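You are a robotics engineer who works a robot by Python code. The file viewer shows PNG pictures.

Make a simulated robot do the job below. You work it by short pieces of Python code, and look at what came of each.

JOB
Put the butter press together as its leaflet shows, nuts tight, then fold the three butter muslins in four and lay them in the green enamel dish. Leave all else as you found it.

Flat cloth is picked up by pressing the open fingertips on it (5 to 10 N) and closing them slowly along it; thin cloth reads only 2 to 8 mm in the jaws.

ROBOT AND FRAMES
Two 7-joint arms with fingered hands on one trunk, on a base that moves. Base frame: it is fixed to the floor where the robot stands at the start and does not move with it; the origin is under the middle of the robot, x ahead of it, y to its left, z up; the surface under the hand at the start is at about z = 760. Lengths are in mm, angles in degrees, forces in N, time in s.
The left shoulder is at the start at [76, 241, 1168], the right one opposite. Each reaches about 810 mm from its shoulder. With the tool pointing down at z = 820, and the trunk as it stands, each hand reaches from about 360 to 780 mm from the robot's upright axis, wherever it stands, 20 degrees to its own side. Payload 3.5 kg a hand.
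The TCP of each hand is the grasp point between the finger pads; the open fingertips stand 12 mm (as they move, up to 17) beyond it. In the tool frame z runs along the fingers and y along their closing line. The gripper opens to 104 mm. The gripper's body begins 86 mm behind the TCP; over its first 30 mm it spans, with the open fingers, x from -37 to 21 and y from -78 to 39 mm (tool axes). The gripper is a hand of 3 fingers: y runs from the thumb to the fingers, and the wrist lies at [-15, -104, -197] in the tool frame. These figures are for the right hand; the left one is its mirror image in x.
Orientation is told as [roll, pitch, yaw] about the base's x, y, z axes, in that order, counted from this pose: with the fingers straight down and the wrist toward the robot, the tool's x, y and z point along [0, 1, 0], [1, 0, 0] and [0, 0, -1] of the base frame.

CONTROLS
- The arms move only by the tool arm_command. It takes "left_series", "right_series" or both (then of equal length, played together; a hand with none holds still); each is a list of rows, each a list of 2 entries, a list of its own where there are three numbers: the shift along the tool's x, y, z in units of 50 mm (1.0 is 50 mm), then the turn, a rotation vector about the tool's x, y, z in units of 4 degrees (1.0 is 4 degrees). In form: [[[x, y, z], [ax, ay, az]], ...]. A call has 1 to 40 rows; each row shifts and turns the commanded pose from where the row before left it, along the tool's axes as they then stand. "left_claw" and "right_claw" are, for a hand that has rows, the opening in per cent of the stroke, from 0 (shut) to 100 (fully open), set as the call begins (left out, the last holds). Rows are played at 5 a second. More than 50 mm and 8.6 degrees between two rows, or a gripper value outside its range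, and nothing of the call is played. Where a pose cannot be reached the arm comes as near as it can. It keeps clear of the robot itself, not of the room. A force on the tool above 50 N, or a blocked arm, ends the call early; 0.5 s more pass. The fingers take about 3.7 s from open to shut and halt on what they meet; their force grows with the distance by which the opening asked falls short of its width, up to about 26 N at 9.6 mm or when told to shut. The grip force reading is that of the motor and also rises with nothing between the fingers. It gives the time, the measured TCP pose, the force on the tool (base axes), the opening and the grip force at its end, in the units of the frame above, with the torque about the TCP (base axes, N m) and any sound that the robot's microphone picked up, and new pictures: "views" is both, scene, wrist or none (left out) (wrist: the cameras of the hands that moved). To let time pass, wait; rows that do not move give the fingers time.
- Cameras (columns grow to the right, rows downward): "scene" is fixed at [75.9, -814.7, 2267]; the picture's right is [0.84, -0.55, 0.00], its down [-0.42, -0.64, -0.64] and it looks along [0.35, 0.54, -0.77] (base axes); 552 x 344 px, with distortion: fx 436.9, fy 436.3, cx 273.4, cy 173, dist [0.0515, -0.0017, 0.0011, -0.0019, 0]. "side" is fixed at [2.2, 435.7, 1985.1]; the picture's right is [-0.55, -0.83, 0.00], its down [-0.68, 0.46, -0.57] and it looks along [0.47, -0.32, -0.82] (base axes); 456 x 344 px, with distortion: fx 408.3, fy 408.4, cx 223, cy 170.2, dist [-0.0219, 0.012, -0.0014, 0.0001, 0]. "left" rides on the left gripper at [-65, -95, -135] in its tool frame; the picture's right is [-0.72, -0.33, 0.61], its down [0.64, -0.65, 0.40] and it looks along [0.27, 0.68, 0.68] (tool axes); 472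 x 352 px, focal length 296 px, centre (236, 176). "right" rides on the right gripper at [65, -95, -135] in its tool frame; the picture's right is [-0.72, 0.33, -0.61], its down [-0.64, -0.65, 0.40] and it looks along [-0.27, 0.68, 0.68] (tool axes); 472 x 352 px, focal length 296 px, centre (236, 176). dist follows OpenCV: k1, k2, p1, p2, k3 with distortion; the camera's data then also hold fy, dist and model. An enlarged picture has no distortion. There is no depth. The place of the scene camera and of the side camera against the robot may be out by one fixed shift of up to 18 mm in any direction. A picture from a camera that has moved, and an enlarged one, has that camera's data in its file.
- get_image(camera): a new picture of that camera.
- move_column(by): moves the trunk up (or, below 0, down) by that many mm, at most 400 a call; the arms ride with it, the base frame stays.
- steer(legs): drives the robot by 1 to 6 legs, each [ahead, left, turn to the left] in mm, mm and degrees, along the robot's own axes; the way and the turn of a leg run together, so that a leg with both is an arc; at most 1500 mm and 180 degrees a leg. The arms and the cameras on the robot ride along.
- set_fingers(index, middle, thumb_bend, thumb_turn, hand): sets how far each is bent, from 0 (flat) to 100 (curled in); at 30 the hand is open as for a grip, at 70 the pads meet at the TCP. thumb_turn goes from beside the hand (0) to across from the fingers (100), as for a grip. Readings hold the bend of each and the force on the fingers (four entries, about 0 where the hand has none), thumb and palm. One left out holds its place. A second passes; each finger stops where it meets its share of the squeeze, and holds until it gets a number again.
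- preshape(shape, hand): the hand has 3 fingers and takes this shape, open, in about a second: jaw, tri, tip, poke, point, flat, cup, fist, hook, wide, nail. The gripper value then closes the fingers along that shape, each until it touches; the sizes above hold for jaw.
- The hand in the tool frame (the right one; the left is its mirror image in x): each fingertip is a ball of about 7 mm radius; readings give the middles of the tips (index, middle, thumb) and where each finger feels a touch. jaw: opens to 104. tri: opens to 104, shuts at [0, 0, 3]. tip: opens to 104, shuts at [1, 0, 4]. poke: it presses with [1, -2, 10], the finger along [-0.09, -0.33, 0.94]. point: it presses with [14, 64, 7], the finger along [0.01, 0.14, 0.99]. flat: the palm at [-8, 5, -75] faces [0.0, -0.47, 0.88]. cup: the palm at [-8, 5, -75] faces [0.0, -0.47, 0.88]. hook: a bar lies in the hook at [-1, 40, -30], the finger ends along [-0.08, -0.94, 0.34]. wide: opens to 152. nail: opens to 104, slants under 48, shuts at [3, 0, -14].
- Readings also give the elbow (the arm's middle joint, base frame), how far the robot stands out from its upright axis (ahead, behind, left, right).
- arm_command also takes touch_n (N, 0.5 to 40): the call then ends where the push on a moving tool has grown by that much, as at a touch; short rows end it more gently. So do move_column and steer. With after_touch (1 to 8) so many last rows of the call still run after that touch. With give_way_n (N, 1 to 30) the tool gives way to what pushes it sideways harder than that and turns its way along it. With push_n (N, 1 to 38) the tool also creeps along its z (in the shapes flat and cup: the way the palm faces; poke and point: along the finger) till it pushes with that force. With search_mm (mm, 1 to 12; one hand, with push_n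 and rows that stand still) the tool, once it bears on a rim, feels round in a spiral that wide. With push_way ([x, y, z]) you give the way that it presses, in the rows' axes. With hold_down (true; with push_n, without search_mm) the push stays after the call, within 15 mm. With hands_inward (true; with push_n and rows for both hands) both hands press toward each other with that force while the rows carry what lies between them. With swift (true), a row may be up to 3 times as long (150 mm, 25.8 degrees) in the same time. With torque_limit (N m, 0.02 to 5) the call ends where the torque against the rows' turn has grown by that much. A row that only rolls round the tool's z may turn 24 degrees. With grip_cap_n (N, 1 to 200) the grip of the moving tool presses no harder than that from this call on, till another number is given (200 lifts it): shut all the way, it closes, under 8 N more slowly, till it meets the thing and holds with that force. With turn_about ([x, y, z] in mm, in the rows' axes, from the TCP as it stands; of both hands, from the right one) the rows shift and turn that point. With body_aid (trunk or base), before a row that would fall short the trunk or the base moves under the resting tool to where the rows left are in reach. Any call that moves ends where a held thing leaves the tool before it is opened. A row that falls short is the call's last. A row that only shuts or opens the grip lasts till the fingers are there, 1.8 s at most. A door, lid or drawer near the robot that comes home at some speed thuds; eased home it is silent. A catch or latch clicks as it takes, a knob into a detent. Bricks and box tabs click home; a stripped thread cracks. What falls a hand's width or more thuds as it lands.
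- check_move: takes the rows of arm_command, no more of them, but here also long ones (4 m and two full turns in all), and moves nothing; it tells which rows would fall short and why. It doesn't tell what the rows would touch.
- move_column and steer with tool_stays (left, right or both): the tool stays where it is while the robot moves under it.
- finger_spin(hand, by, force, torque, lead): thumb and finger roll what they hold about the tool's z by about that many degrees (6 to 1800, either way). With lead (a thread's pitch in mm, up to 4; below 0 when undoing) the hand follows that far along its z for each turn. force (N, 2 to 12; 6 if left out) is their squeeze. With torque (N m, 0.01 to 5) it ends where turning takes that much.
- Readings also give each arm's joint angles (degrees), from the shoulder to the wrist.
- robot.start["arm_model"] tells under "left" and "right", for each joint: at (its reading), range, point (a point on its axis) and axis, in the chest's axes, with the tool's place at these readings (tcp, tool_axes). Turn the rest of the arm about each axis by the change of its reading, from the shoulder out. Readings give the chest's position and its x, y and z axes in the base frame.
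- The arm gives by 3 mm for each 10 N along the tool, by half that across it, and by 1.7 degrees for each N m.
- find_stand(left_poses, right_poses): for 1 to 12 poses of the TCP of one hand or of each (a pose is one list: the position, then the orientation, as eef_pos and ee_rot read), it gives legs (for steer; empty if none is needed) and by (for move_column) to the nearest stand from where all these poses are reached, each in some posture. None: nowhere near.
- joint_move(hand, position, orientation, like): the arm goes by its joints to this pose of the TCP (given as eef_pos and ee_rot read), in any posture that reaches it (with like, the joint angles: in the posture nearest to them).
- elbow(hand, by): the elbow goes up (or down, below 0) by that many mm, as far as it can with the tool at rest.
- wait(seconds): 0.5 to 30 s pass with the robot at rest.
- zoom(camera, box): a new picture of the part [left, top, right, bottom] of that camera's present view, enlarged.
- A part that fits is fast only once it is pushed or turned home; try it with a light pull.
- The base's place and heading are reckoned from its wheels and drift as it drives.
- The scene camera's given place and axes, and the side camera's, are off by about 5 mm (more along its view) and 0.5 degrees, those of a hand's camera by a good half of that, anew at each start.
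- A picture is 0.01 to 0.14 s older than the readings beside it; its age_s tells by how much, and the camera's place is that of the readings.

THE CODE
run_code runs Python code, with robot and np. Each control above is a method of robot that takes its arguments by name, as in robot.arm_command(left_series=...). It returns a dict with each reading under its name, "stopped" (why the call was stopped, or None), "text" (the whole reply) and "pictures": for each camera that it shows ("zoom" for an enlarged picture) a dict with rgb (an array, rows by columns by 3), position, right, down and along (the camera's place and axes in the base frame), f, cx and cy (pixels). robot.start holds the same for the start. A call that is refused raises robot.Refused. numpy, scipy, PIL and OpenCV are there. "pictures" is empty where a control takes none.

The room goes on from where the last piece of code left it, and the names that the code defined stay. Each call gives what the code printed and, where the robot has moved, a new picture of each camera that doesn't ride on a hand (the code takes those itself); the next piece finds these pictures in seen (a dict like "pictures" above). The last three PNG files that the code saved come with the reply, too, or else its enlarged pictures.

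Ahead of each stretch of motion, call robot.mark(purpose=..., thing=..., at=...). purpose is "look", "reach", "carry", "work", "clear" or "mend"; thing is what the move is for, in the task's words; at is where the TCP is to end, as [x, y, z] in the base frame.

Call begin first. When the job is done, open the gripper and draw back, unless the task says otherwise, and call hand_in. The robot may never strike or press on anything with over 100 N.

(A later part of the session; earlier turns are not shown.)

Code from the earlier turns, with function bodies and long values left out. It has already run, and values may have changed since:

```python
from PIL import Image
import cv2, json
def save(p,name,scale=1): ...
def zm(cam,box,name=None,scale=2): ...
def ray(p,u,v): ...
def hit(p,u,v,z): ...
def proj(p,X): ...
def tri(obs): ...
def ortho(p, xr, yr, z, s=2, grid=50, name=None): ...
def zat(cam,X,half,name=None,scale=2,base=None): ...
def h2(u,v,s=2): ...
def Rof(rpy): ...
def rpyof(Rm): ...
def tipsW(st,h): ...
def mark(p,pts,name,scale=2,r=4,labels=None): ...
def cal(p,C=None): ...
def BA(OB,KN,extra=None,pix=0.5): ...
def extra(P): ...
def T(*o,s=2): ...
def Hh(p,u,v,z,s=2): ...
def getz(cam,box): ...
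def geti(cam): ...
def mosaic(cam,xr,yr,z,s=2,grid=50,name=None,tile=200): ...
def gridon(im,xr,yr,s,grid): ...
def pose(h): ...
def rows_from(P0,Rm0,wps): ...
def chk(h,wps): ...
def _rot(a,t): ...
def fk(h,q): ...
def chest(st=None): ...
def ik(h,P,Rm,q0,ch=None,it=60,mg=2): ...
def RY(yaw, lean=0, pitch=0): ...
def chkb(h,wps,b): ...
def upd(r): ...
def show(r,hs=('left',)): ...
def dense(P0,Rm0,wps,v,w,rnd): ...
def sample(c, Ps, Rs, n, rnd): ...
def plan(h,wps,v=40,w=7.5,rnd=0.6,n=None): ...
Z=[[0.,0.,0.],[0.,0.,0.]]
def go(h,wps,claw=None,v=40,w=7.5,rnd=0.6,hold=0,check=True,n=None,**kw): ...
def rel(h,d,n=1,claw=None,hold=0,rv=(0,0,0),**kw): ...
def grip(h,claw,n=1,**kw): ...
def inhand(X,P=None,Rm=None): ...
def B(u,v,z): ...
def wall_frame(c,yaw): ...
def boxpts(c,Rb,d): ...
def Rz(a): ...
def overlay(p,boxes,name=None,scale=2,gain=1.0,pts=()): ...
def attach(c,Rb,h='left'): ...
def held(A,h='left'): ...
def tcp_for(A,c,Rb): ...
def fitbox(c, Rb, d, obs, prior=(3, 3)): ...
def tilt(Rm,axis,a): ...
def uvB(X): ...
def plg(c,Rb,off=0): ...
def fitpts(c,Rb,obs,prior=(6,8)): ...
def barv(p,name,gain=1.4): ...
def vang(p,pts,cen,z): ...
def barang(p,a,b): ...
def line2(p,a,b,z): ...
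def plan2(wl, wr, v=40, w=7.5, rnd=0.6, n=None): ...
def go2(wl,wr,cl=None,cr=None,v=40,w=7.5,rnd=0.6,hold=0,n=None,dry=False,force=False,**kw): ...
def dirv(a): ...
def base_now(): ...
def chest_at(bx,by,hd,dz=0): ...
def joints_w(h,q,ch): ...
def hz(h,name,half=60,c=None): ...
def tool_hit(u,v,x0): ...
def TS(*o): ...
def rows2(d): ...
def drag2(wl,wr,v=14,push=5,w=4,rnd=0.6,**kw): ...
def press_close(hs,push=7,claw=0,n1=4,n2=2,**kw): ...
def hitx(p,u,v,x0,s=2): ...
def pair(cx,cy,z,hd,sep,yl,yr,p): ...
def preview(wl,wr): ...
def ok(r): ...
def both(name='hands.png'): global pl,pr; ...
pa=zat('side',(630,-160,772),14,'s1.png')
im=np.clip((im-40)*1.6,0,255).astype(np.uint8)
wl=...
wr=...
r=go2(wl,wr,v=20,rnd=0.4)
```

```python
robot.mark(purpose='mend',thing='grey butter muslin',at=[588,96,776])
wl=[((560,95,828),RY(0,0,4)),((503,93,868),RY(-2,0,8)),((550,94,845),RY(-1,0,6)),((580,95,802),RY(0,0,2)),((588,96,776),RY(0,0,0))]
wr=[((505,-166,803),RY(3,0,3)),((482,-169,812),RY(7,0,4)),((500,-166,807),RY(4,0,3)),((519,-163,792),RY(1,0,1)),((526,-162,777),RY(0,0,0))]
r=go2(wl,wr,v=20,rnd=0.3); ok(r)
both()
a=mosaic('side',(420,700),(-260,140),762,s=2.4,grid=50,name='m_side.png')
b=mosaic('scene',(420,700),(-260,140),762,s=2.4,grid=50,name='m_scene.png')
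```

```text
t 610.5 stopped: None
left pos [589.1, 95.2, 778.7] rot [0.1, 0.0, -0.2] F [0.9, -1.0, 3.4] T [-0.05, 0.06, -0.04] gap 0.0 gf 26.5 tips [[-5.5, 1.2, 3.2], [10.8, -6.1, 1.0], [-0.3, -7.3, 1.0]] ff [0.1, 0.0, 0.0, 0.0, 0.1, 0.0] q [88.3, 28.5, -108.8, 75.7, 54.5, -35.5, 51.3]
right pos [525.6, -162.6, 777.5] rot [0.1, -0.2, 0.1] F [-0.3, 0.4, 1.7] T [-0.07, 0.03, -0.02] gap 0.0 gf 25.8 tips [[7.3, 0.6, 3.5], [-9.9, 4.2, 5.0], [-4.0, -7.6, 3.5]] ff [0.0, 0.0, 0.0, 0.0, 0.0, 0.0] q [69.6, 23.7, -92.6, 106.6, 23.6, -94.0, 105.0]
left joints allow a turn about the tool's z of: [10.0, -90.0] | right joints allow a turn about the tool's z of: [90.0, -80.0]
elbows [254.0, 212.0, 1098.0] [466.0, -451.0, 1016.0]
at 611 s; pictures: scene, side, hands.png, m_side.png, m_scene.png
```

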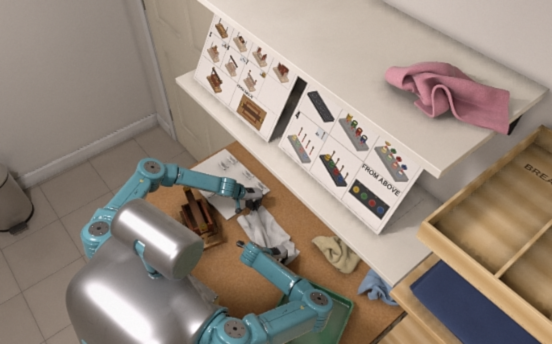

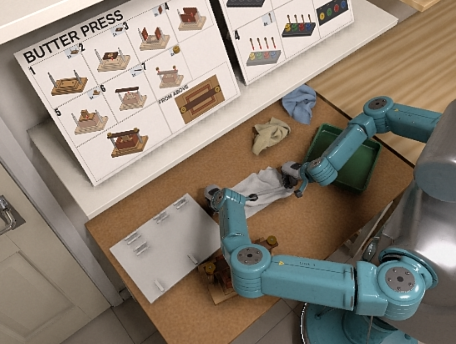

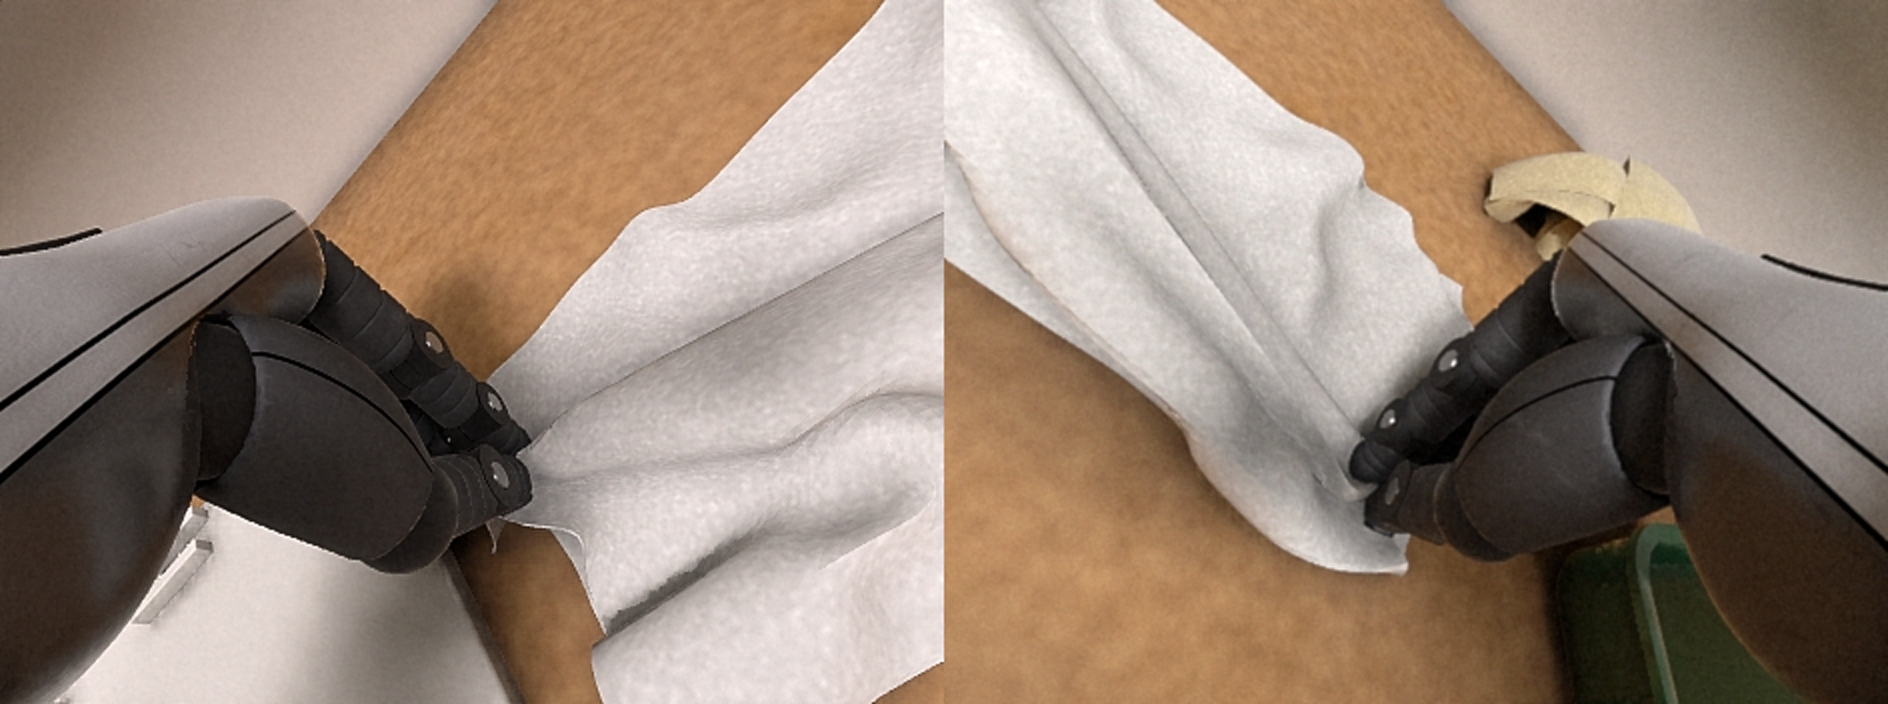

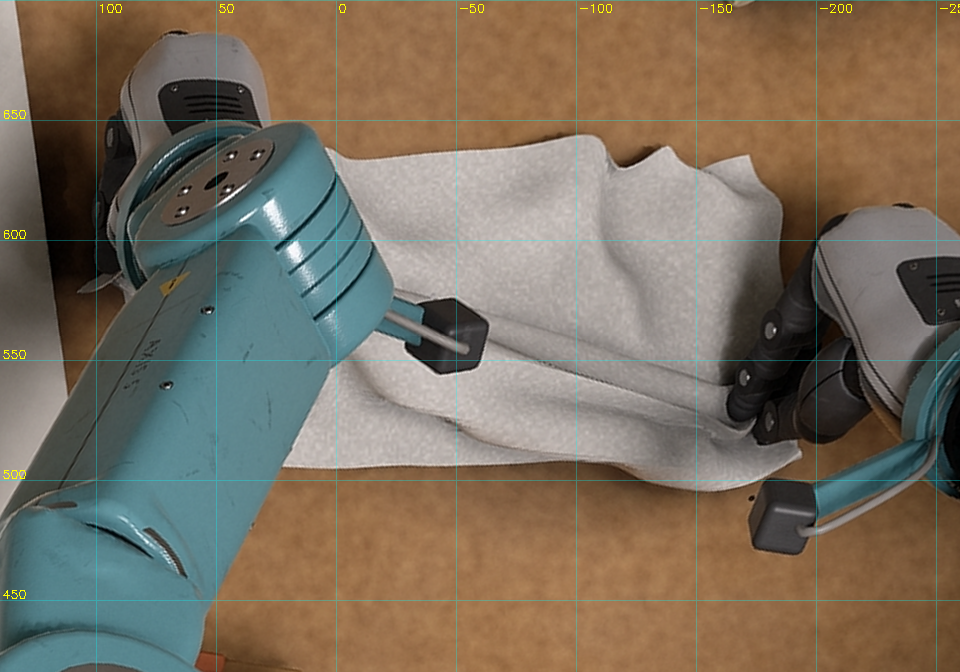

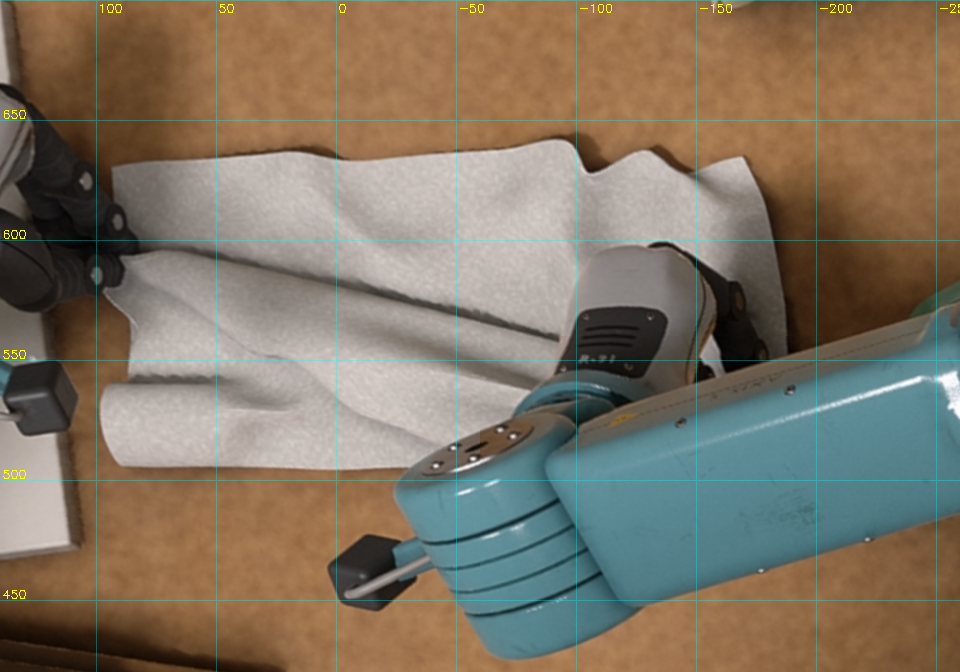

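```python
robot.mark(purpose='work',thing='grey butter muslin',at=[566,-160,773])
r=upd(robot.arm_command(left_series=[Z]*3,right_series=[Z]*3,push_n=4.5)); show(r,('left','right')); ok(r)
PL,RL=pose('left'); PR,RR=pose('right')
n=15
sl=[(PL+[min(18,2.8*(i+1)),0,0],RL) for i in range(n)]
sr=[(PR+[min(40,2.8*(i+1)),0.25*(i+1),0],RR) for i in range(n)]
r=upd(robot.arm_command(left_series=rows_from(PL,RL,sl),right_series=rows_from(PR,RR,sr),left_claw=36,right_claw=78,push_n=4.5)); show(r,('left','right'))
both()
a=mosaic('side',(420,700),(-260,140),762,s=2.4,grid=50,name='m_side.png')
b=mosaic('scene',(420,700),(-260,140),762,s=2.4,grid=50,name='m_scene.png')
```

```text
t 611.6 stopped: None
left pos [588.3, 96.1, 775.8] rot [0.2, 0.1, -0.1] F [0.5, -0.2, 0.0] T [0.0, 0.09, -0.02] gap 0.0 gf 26.1 tips [[-5.5, 1.2, 3.2], [10.8, -6.1, 1.0], [-0.3, -7.3, 1.0]] ff [0.0, 0.0, 0.1, 0.1, 0.0, 0.1] q [88.0, 28.5, -108.8, 75.6, 54.2, -35.4, 51.4]
right pos [525.5, -162.6, 776.7] rot [0.1, -0.2, 0.1] F [-0.3, 0.1, 3.6] T [-0.07, 0.05, -0.02] gap 0.0 gf 25.9 tips [[7.3, 0.6, 3.5], [-9.9, 4.2, 5.0], [-4.0, -7.6, 3.5]] ff [0.0, 0.1, 0.0, 0.0, 0.0, 0.0] q [69.5, 23.7, -92.6, 106.6, 23.5, -94.0, 105.1]
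left_mean force: [0.38, -0.71, 1.65] | right_mean force: [-0.24, 0.37, 3.22] | left joints allow a turn about the tool's z of: [10.0, -90.0] | right joints allow a turn about the tool's z of: [90.0, -80.0]
t 615.1 stopped: None
left pos [606.0, 96.0, 771.4] rot [0.2, 0.1, -0.1] F [-1.0, -0.1, 3.0] T [0.08, 0.09, -0.01] gap 37.8 gf 0.1 tips [[-6.1, 25.3, 4.0], [10.6, 25.6, 3.8], [0.5, -25.8, 3.3]] ff [0.0, 0.0, 0.0, 0.0, 0.1, 0.0] q [87.2, 24.8, -108.4, 68.5, 58.9, -33.7, 46.3]
right pos [564.6, -159.0, 772.5] rot [-0.1, -0.2, 0.2] F [-2.7, 0.1, 3.6] T [-0.09, -0.18, -0.04] gap 83.0 gf 0.1 tips [[6.1, 46.8, 4.1], [-11.4, 48.9, 4.1], [0.2, -49.4, 3.2]] ff [0.0, 0.0, 0.0, 0.0, 0.0, 0.0] q [70.5, 23.5, -90.9, 98.8, 24.8, -88.0, 100.1]
left joints allow a turn about the tool's z of: [10.0, -80.0] | right joints allow a turn about the tool's z of: [110.0, -70.0]
at 615 s; pictures: scene, side, hands.png, m_side.png, m_scene.png
```

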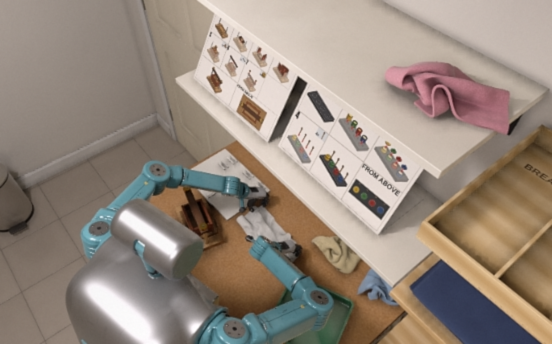

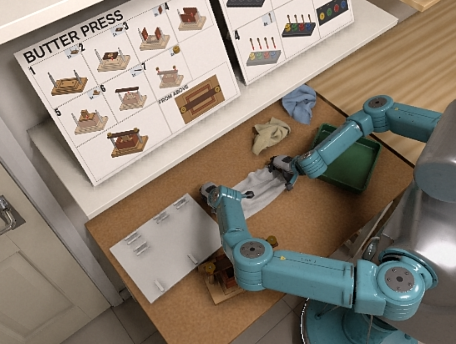

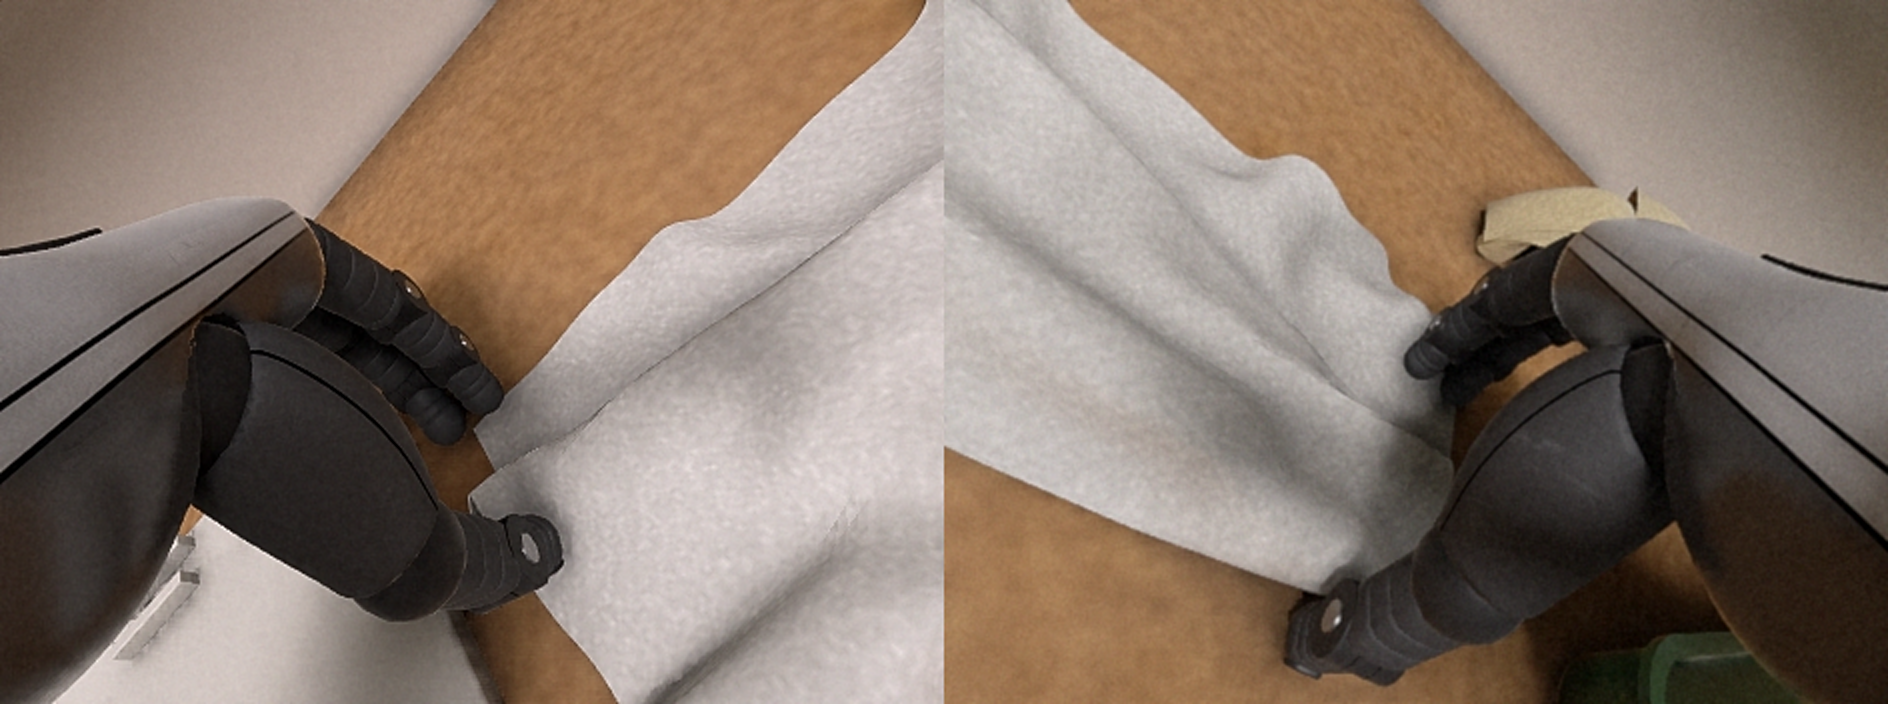

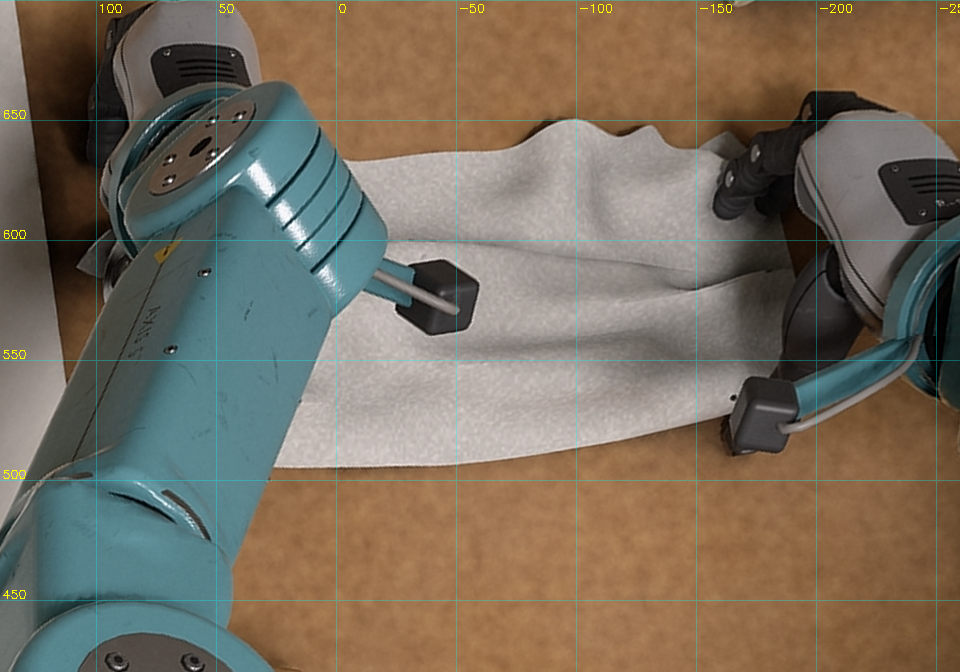

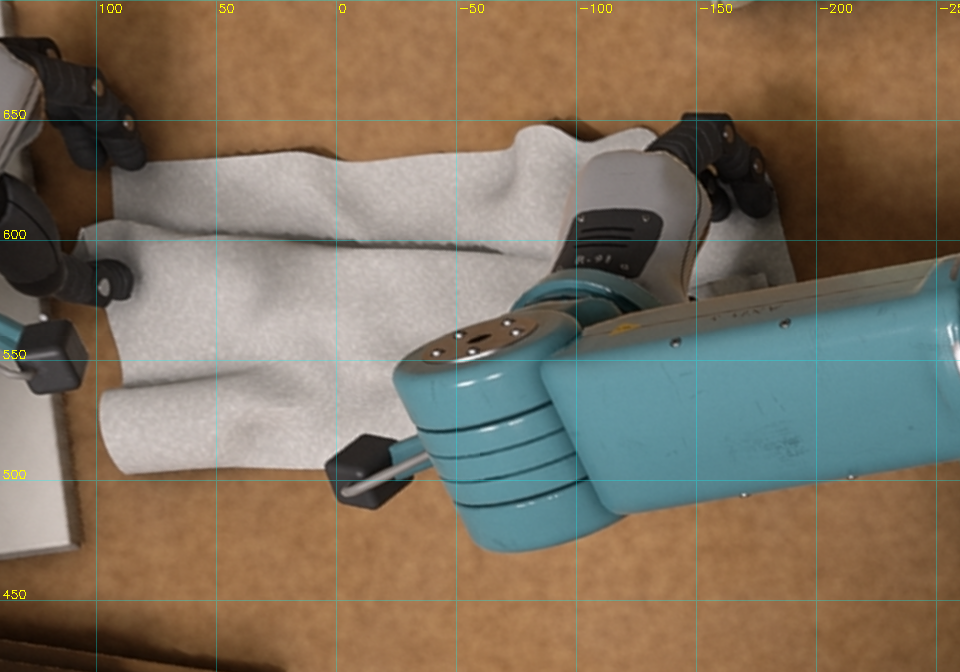

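```python
robot.mark(purpose='clear',thing='grey butter muslin',at=[590,110,810])
PL,RL=pose('left'); PR,RR=pose('right')
r=go2([(PL+[0,2,16],RL),((596,122,806),RY(-5))],[(PR+[0,-1,18],RR),((570,-190,812),RY(8))],cr=45,v=20); ok(r)
p1=hz('right','r1.png',half=125,c=(575,-160,768))
p4=hz('left','l1.png',half=115,c=(580,85,768))
a=mosaic('side',(470,680),(-230,140),762,s=2.6,grid=50,name='m_side.png')
```

```text
t 616.8 stopped: None
left pos [595.9, 122.2, 804.2] rot [-0.3, 0.0, -4.8] F [0.3, -0.6, -0.9] T [0.07, -0.01, 0.0] gap 38.0 gf 0.0 tips [[-6.1, 25.3, 4.0], [10.6, 25.6, 3.8], [0.5, -27.3, 3.3]] ff [0.0, 0.0, 0.1, 0.0, 0.1, 0.0] q [90.9, 31.1, -107.7, 73.0, 68.7, -33.0, 32.8]
right pos [571.0, -189.9, 810.2] rot [0.3, 0.3, 7.9] F [0.0, 0.3, 0.1] T [-0.05, 0.01, -0.01] gap 45.4 gf 0.0 tips [[5.5, 30.3, 3.9], [-11.7, 29.5, 3.9], [0.1, -31.2, 3.0]] ff [0.0, 0.0, 0.0, 0.0, 0.1, 0.1] q [73.6, 33.3, -88.7, 109.2, 28.5, -84.7, 91.9]
left joints allow a turn about the tool's z of: [0.0, -100.0] | right joints allow a turn about the tool's z of: [110.0, -70.0]
elbows [247.0, 223.0, 1111.0] [475.0, -498.0, 1044.0]
at 617 s; pictures: scene, side, r1.png, l1.png, m_side.png
```

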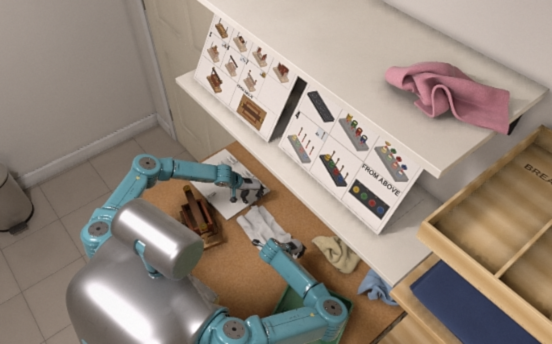

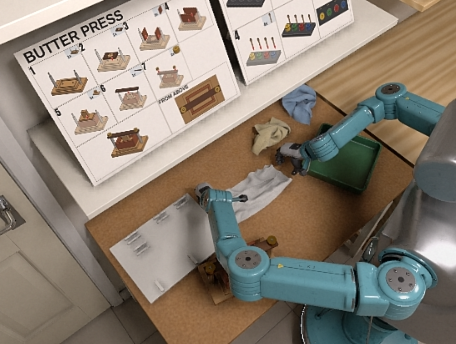

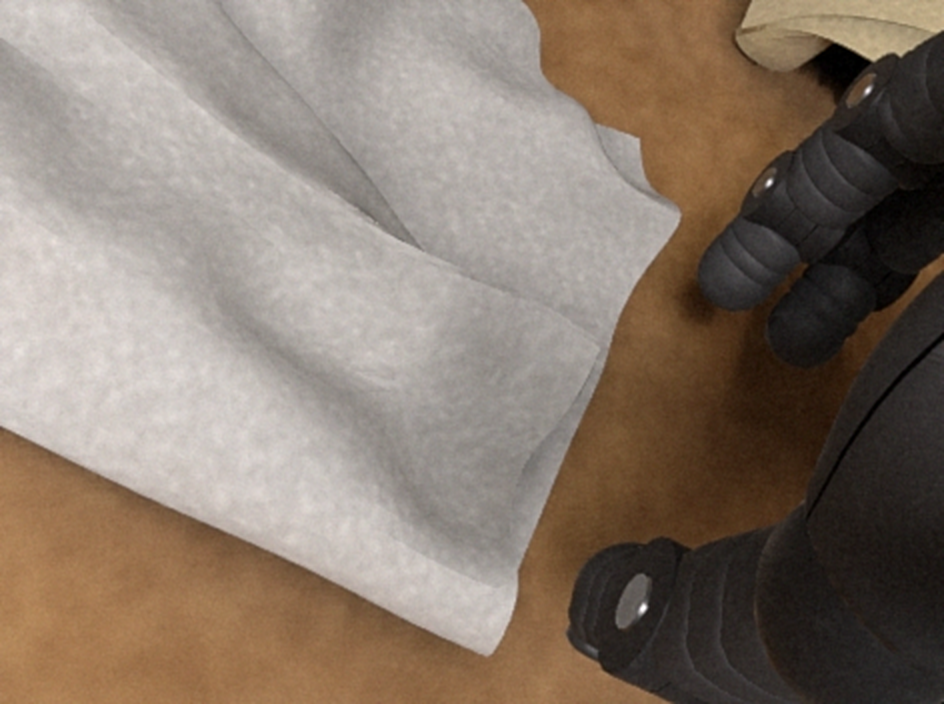

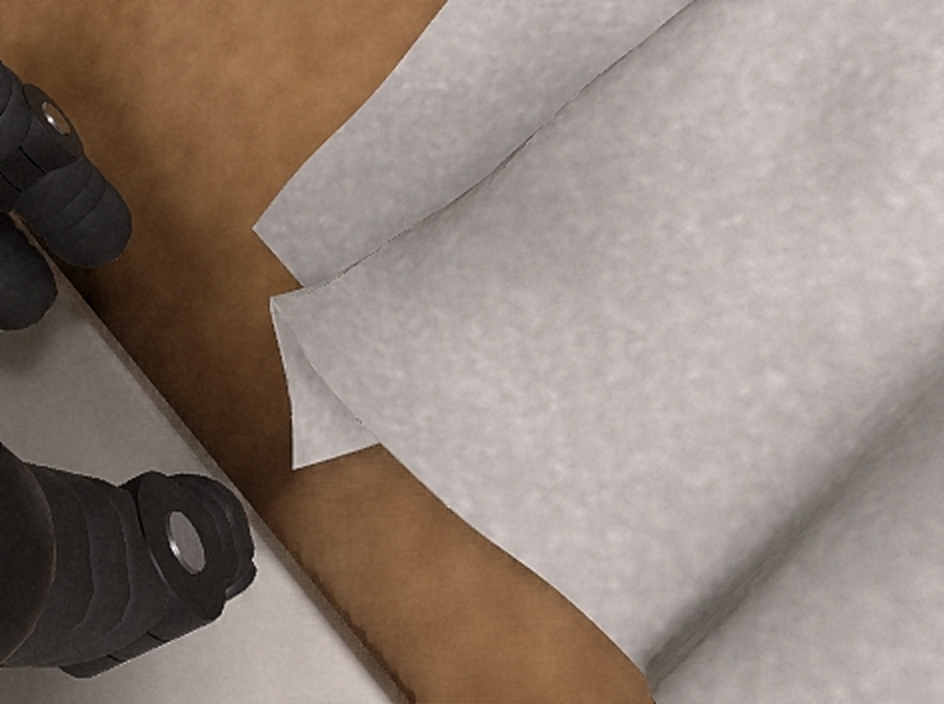

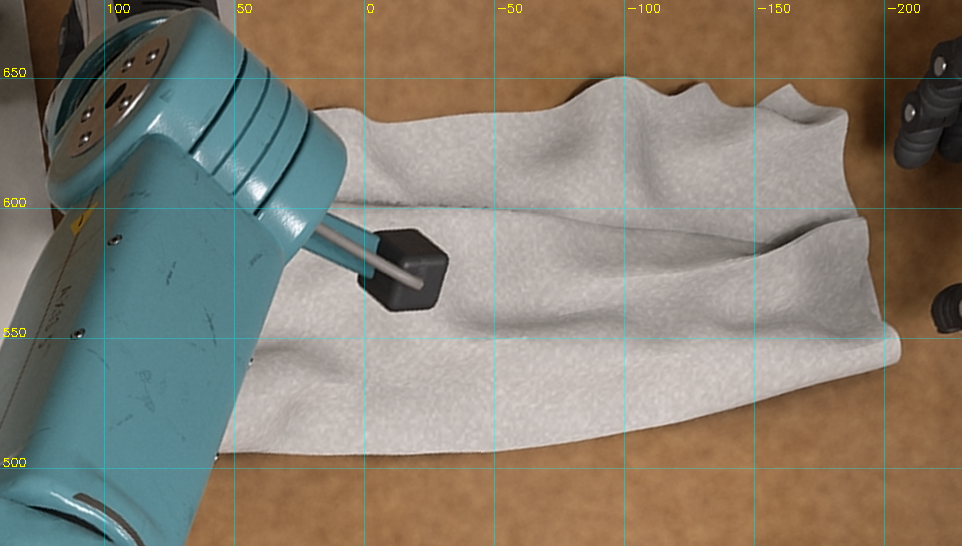

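```python
p1=hz('right','r1.png',half=48,c=(572,-178,770))
p2=zat('side',(580,-165,770),20,'s1.png'); p2['cam']='side'
p3=zat('scene',(570,-150,770),22,'s2.png'); p3['cam']='scene'
```

```text
at 617 s; pictures: r1.png, s1.png, s2.png
```

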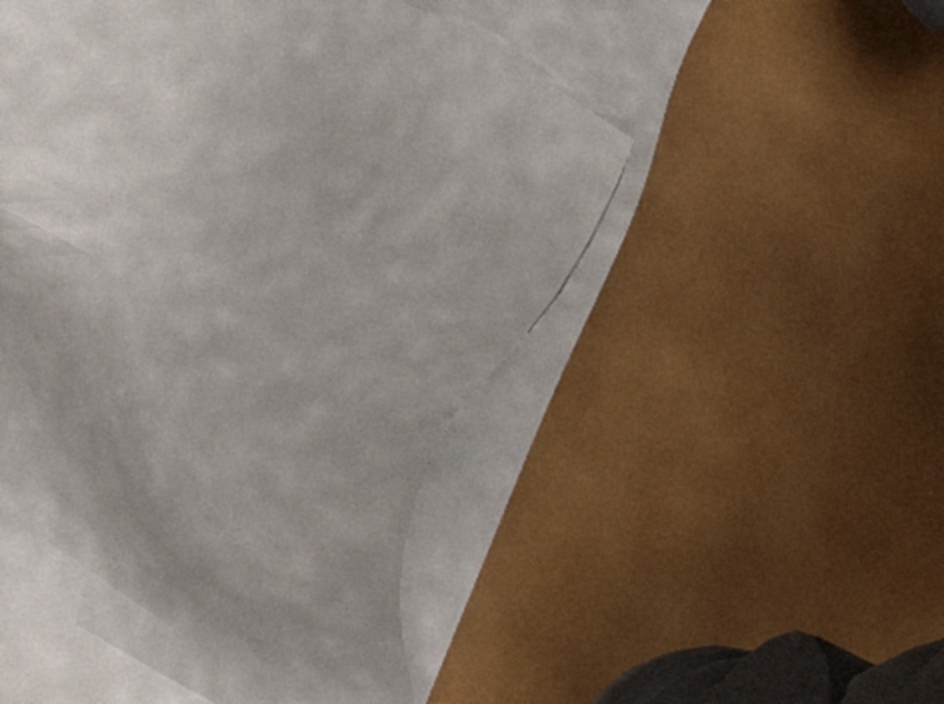

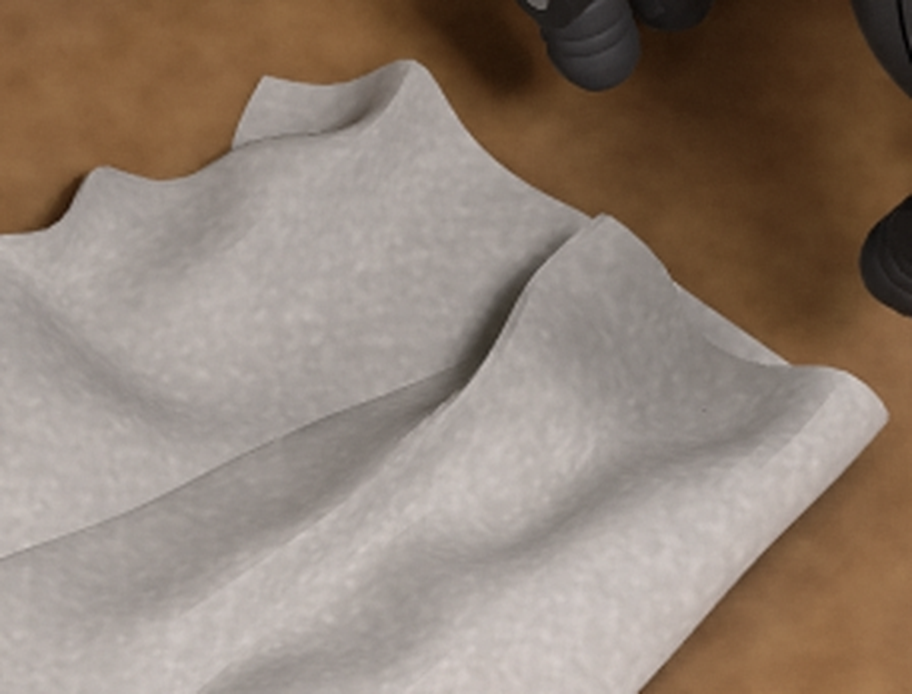

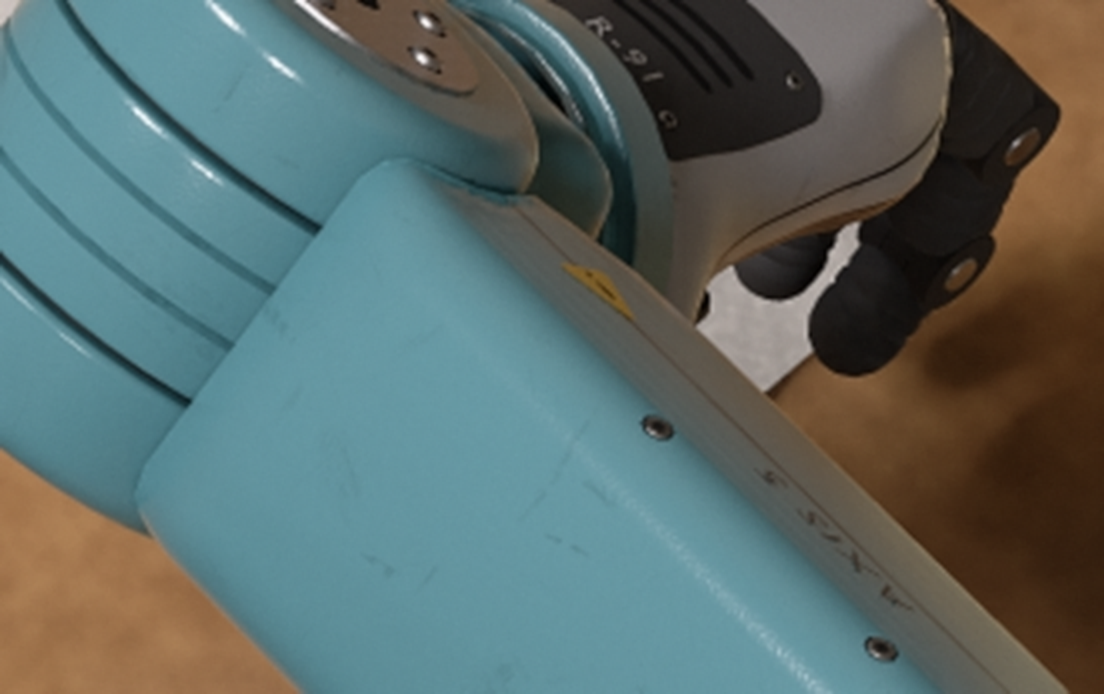

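```python
print('crest',TS((p1,632,137),(p2,604,214)))
q1=hz('right','r1.png',half=125,c=(575,-160,768))
for nm,a_,b_ in [('crest',(600,347),(604,214)),('nose',(489,656),(888,415)),('tubetop',(517,580),(835,368)),('valley',(525,475),(720,345)),('bump',(680,213),(412,62)),('corner',(639,138),(263,75))]:
    print(nm,TS((q1,*a_),(p2,*b_)))
p5=zat('scene',(545,85,770),24,'s2.png'); p5['cam']='scene'
p4=hz('left','l1.png',half=150,c=(540,85,768))
```

```text
crest (array([ 584.8, -174.7,  783.6]), array([0.3, 0.3]))
crest (array([ 584.9, -174.7,  783.6]), array([0.3, 0.3]))
nose (array([ 536.2, -194. ,  772.2]), array([0., 0.]))
tubetop (array([ 543.6, -187.7,  781.8]), array([0.2, 0.2]))
valley (array([ 561. , -180. ,  773.8]), array([0.7, 0.7]))
bump (array([ 629.2, -171.9,  775.1]), array([0.2, 0.2]))
corner (array([ 645.6, -155.6,  764.9]), array([0.3, 0.3]))
at 617 s; pictures: r1.png, s2.png, l1.png
```

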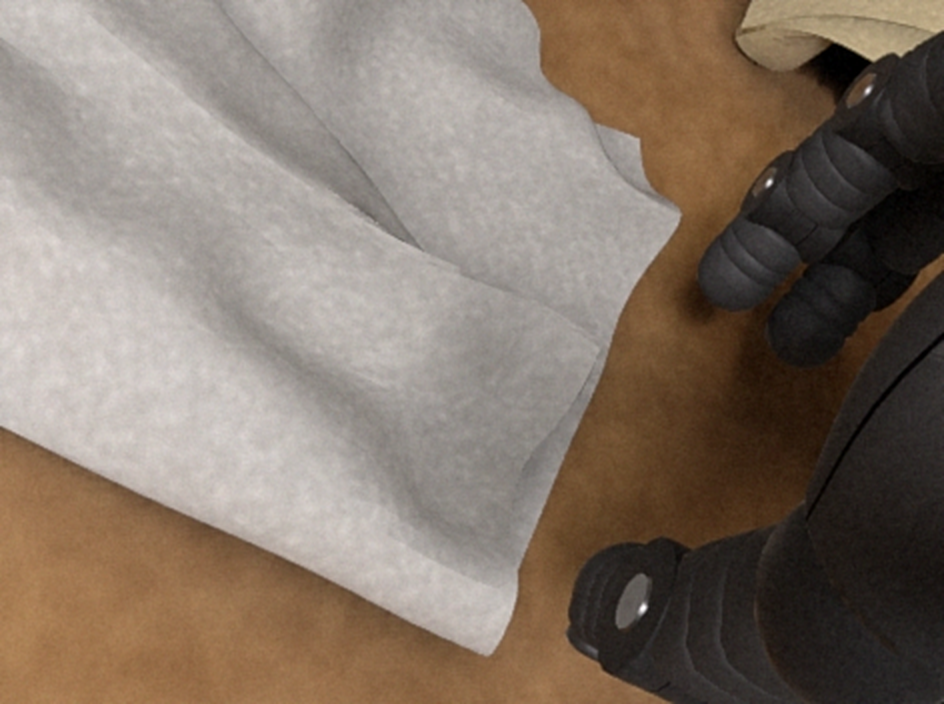

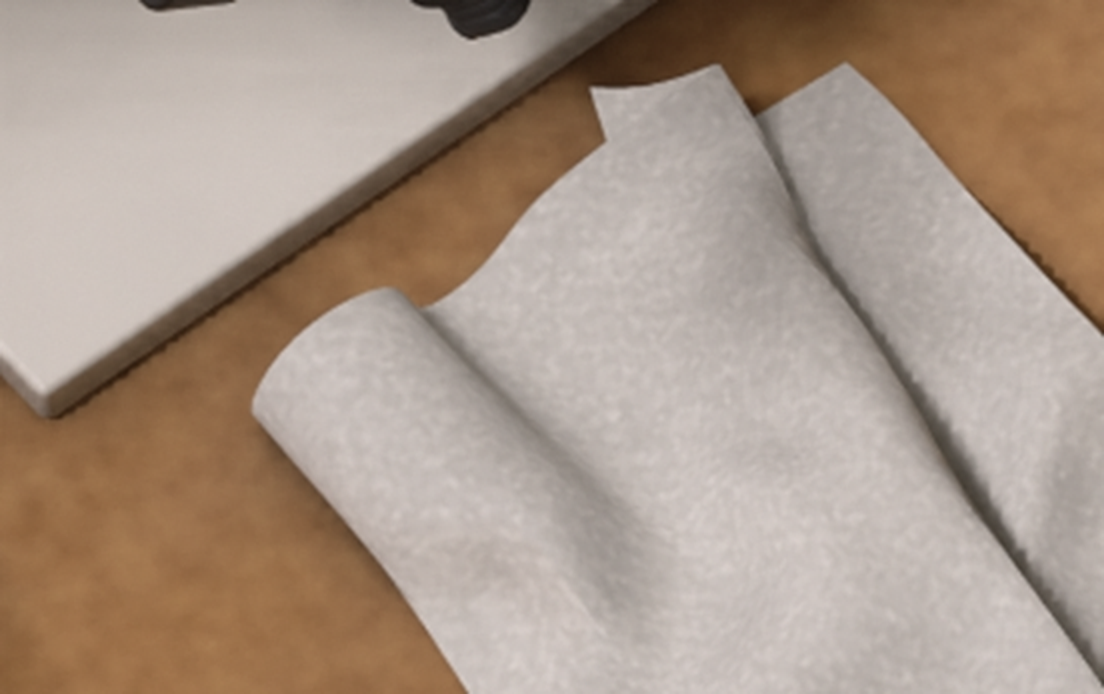

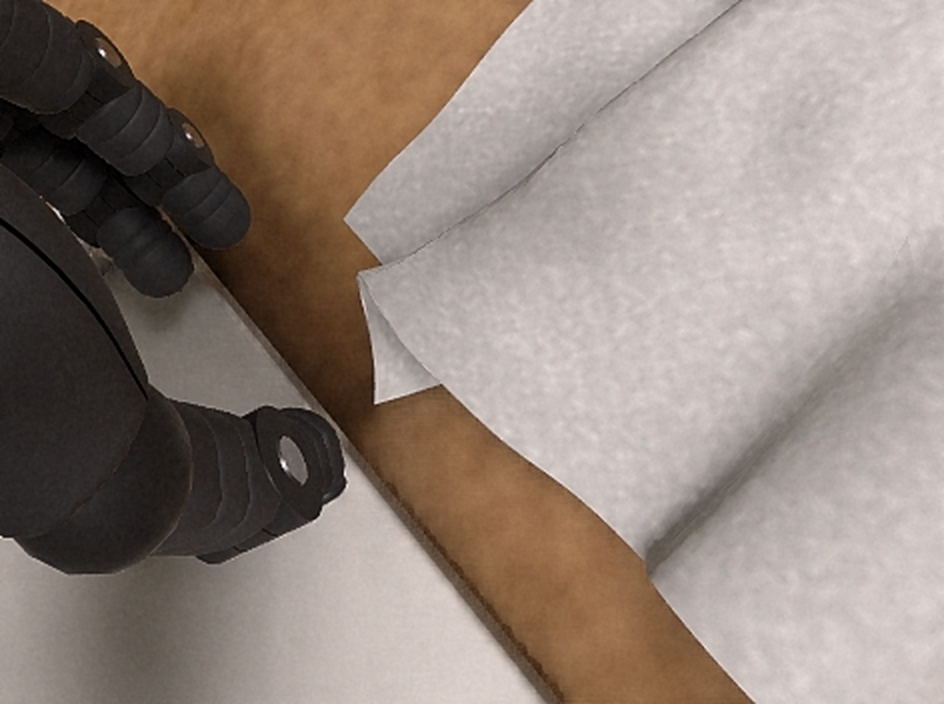

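```python
robot.mark(purpose='mend',thing='grey butter muslin',at=[518,76,775])
wl=[((545,92,812),RY(-3)),((519,76,800),RY(-2)),((518.5,76,776),RY(-2))]
wr=[((556,-177,810),RY(12)),((550,-171,798),RY(14)),((550,-171,779),RY(14))]
r=go2(wl,wr,cr=37,v=20); ok(r)
p4=hz('left','l1.png',half=80); p1=hz('right','r1.png',half=80)
```

```text
t 618.9 stopped: None
left pos [518.9, 75.7, 776.9] rot [0.1, 0.0, -2.5] F [0.1, 0.1, 0.0] T [-0.01, 0.02, -0.02] gap 38.0 gf 0.0 tips [[-6.1, 25.3, 4.0], [10.6, 25.6, 3.8], [0.5, -27.3, 3.3]] ff [0.0, 0.1, 0.0, 0.0, 0.1, 0.1] q [85.7, 38.8, -106.8, 96.9, 39.7, -42.6, 62.2]
right pos [550.2, -171.5, 777.9] rot [-0.1, 0.0, 14.1] F [0.0, 0.2, -0.1] T [-0.03, 0.0, -0.01] gap 38.3 gf 0.1 tips [[6.0, 26.0, 3.8], [-10.5, 26.4, 3.9], [-0.2, -26.7, 2.5]] ff [0.0, 0.0, 0.1, 0.1, 0.1, 0.0] q [71.3, 30.5, -92.6, 107.4, 24.0, -80.5, 91.0]
left joints allow a turn about the tool's z of: [20.0, -140.0] | right joints allow a turn about the tool's z of: [110.0, -60.0]
elbows [212.0, 248.0, 1092.0] [471.0, -485.0, 1029.0]
at 619 s; pictures: scene, side, l1.png, r1.png
```

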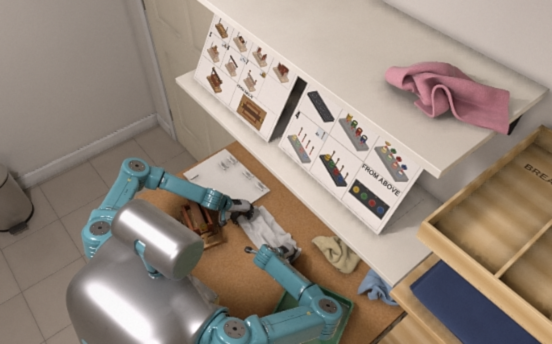

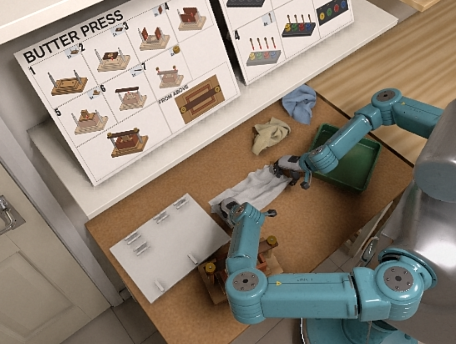

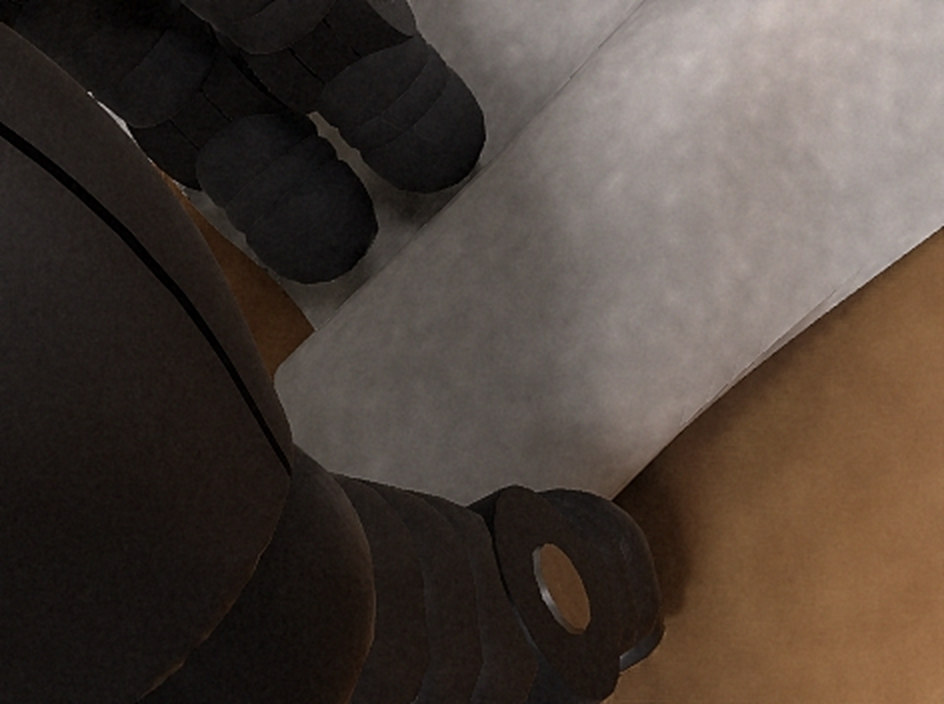

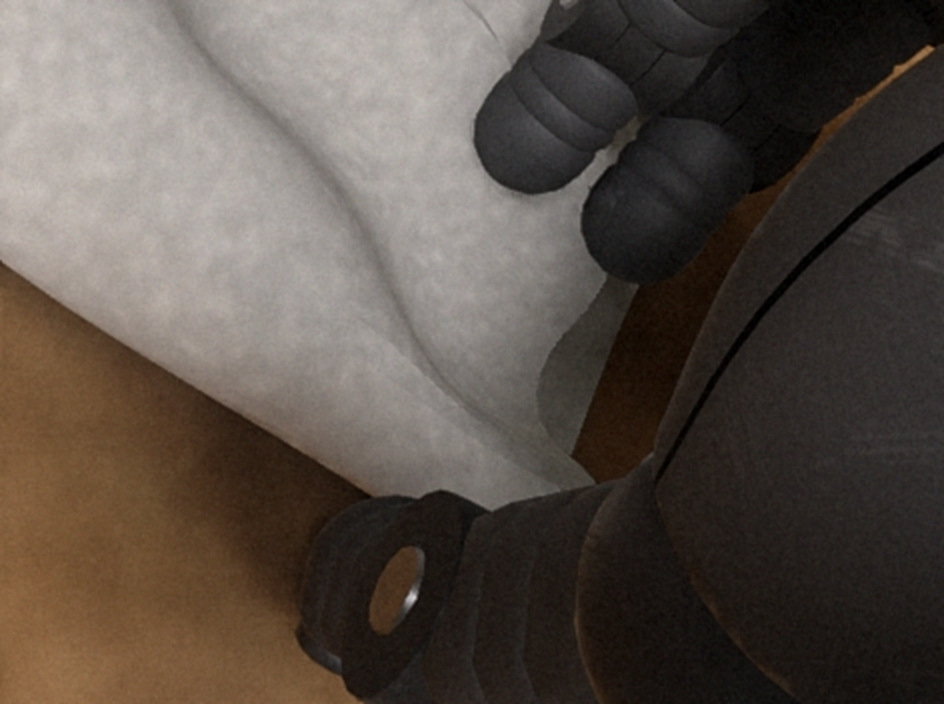

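```python
PL,RL=pose('left'); PR,RR=pose('right')
r=upd(robot.arm_command(left_series=rows_from(PL,RL,[(PL+[0,-1,-1.5],RL),(PL+[0,-1,-3],RL)]),right_series=rows_from(PR,RR,[(PR+[-1,4,-0.5],RR),(PR+[-1,5,-3],RR)]))); ok(r)
r=upd(robot.arm_command(left_series=[Z]*2,right_series=[Z]*2,left_claw=0,right_claw=0,push_n=3)); show(r,('left','right')); ok(r)
p4=hz('left','l1.png',half=100); p1=hz('right','r1.png',half=100)
```

```text
t 623.0 stopped: None
left pos [518.2, 75.0, 771.8] rot [0.0, 0.0, -2.0] F [-0.9, -1.4, 3.0] T [0.07, 0.08, 0.04] gap 0.0 gf 25.7 tips [[-6.9, 0.6, 3.9], [10.6, 0.3, 3.2], [0.0, -9.7, 3.5]] ff [0.0, 0.0, 0.1, 0.1, 0.0, 0.0] q [84.8, 38.5, -106.5, 96.4, 38.7, -42.8, 62.9]
right pos [548.8, -166.0, 773.5] rot [-0.1, -0.1, 14.1] F [0.2, 0.6, 2.9] T [-0.03, 0.03, -0.02] gap 0.0 gf 26.3 tips [[5.8, 2.1, 3.4], [-9.9, -0.7, 3.8], [0.5, -10.8, 3.0]] ff [0.1, 0.0, 0.0, 0.0, 0.0, 0.0] q [70.7, 29.3, -92.5, 106.1, 23.5, -80.3, 91.1]
left_mean force: [-0.96, -1.46, 3.19] | right_mean force: [0.43, 0.67, 3.42] | left joints allow a turn about the tool's z of: [20.0, -140.0] | right joints allow a turn about the tool's z of: [120.0, -60.0]
at 623 s; pictures: scene, side, l1.png, r1.png
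```

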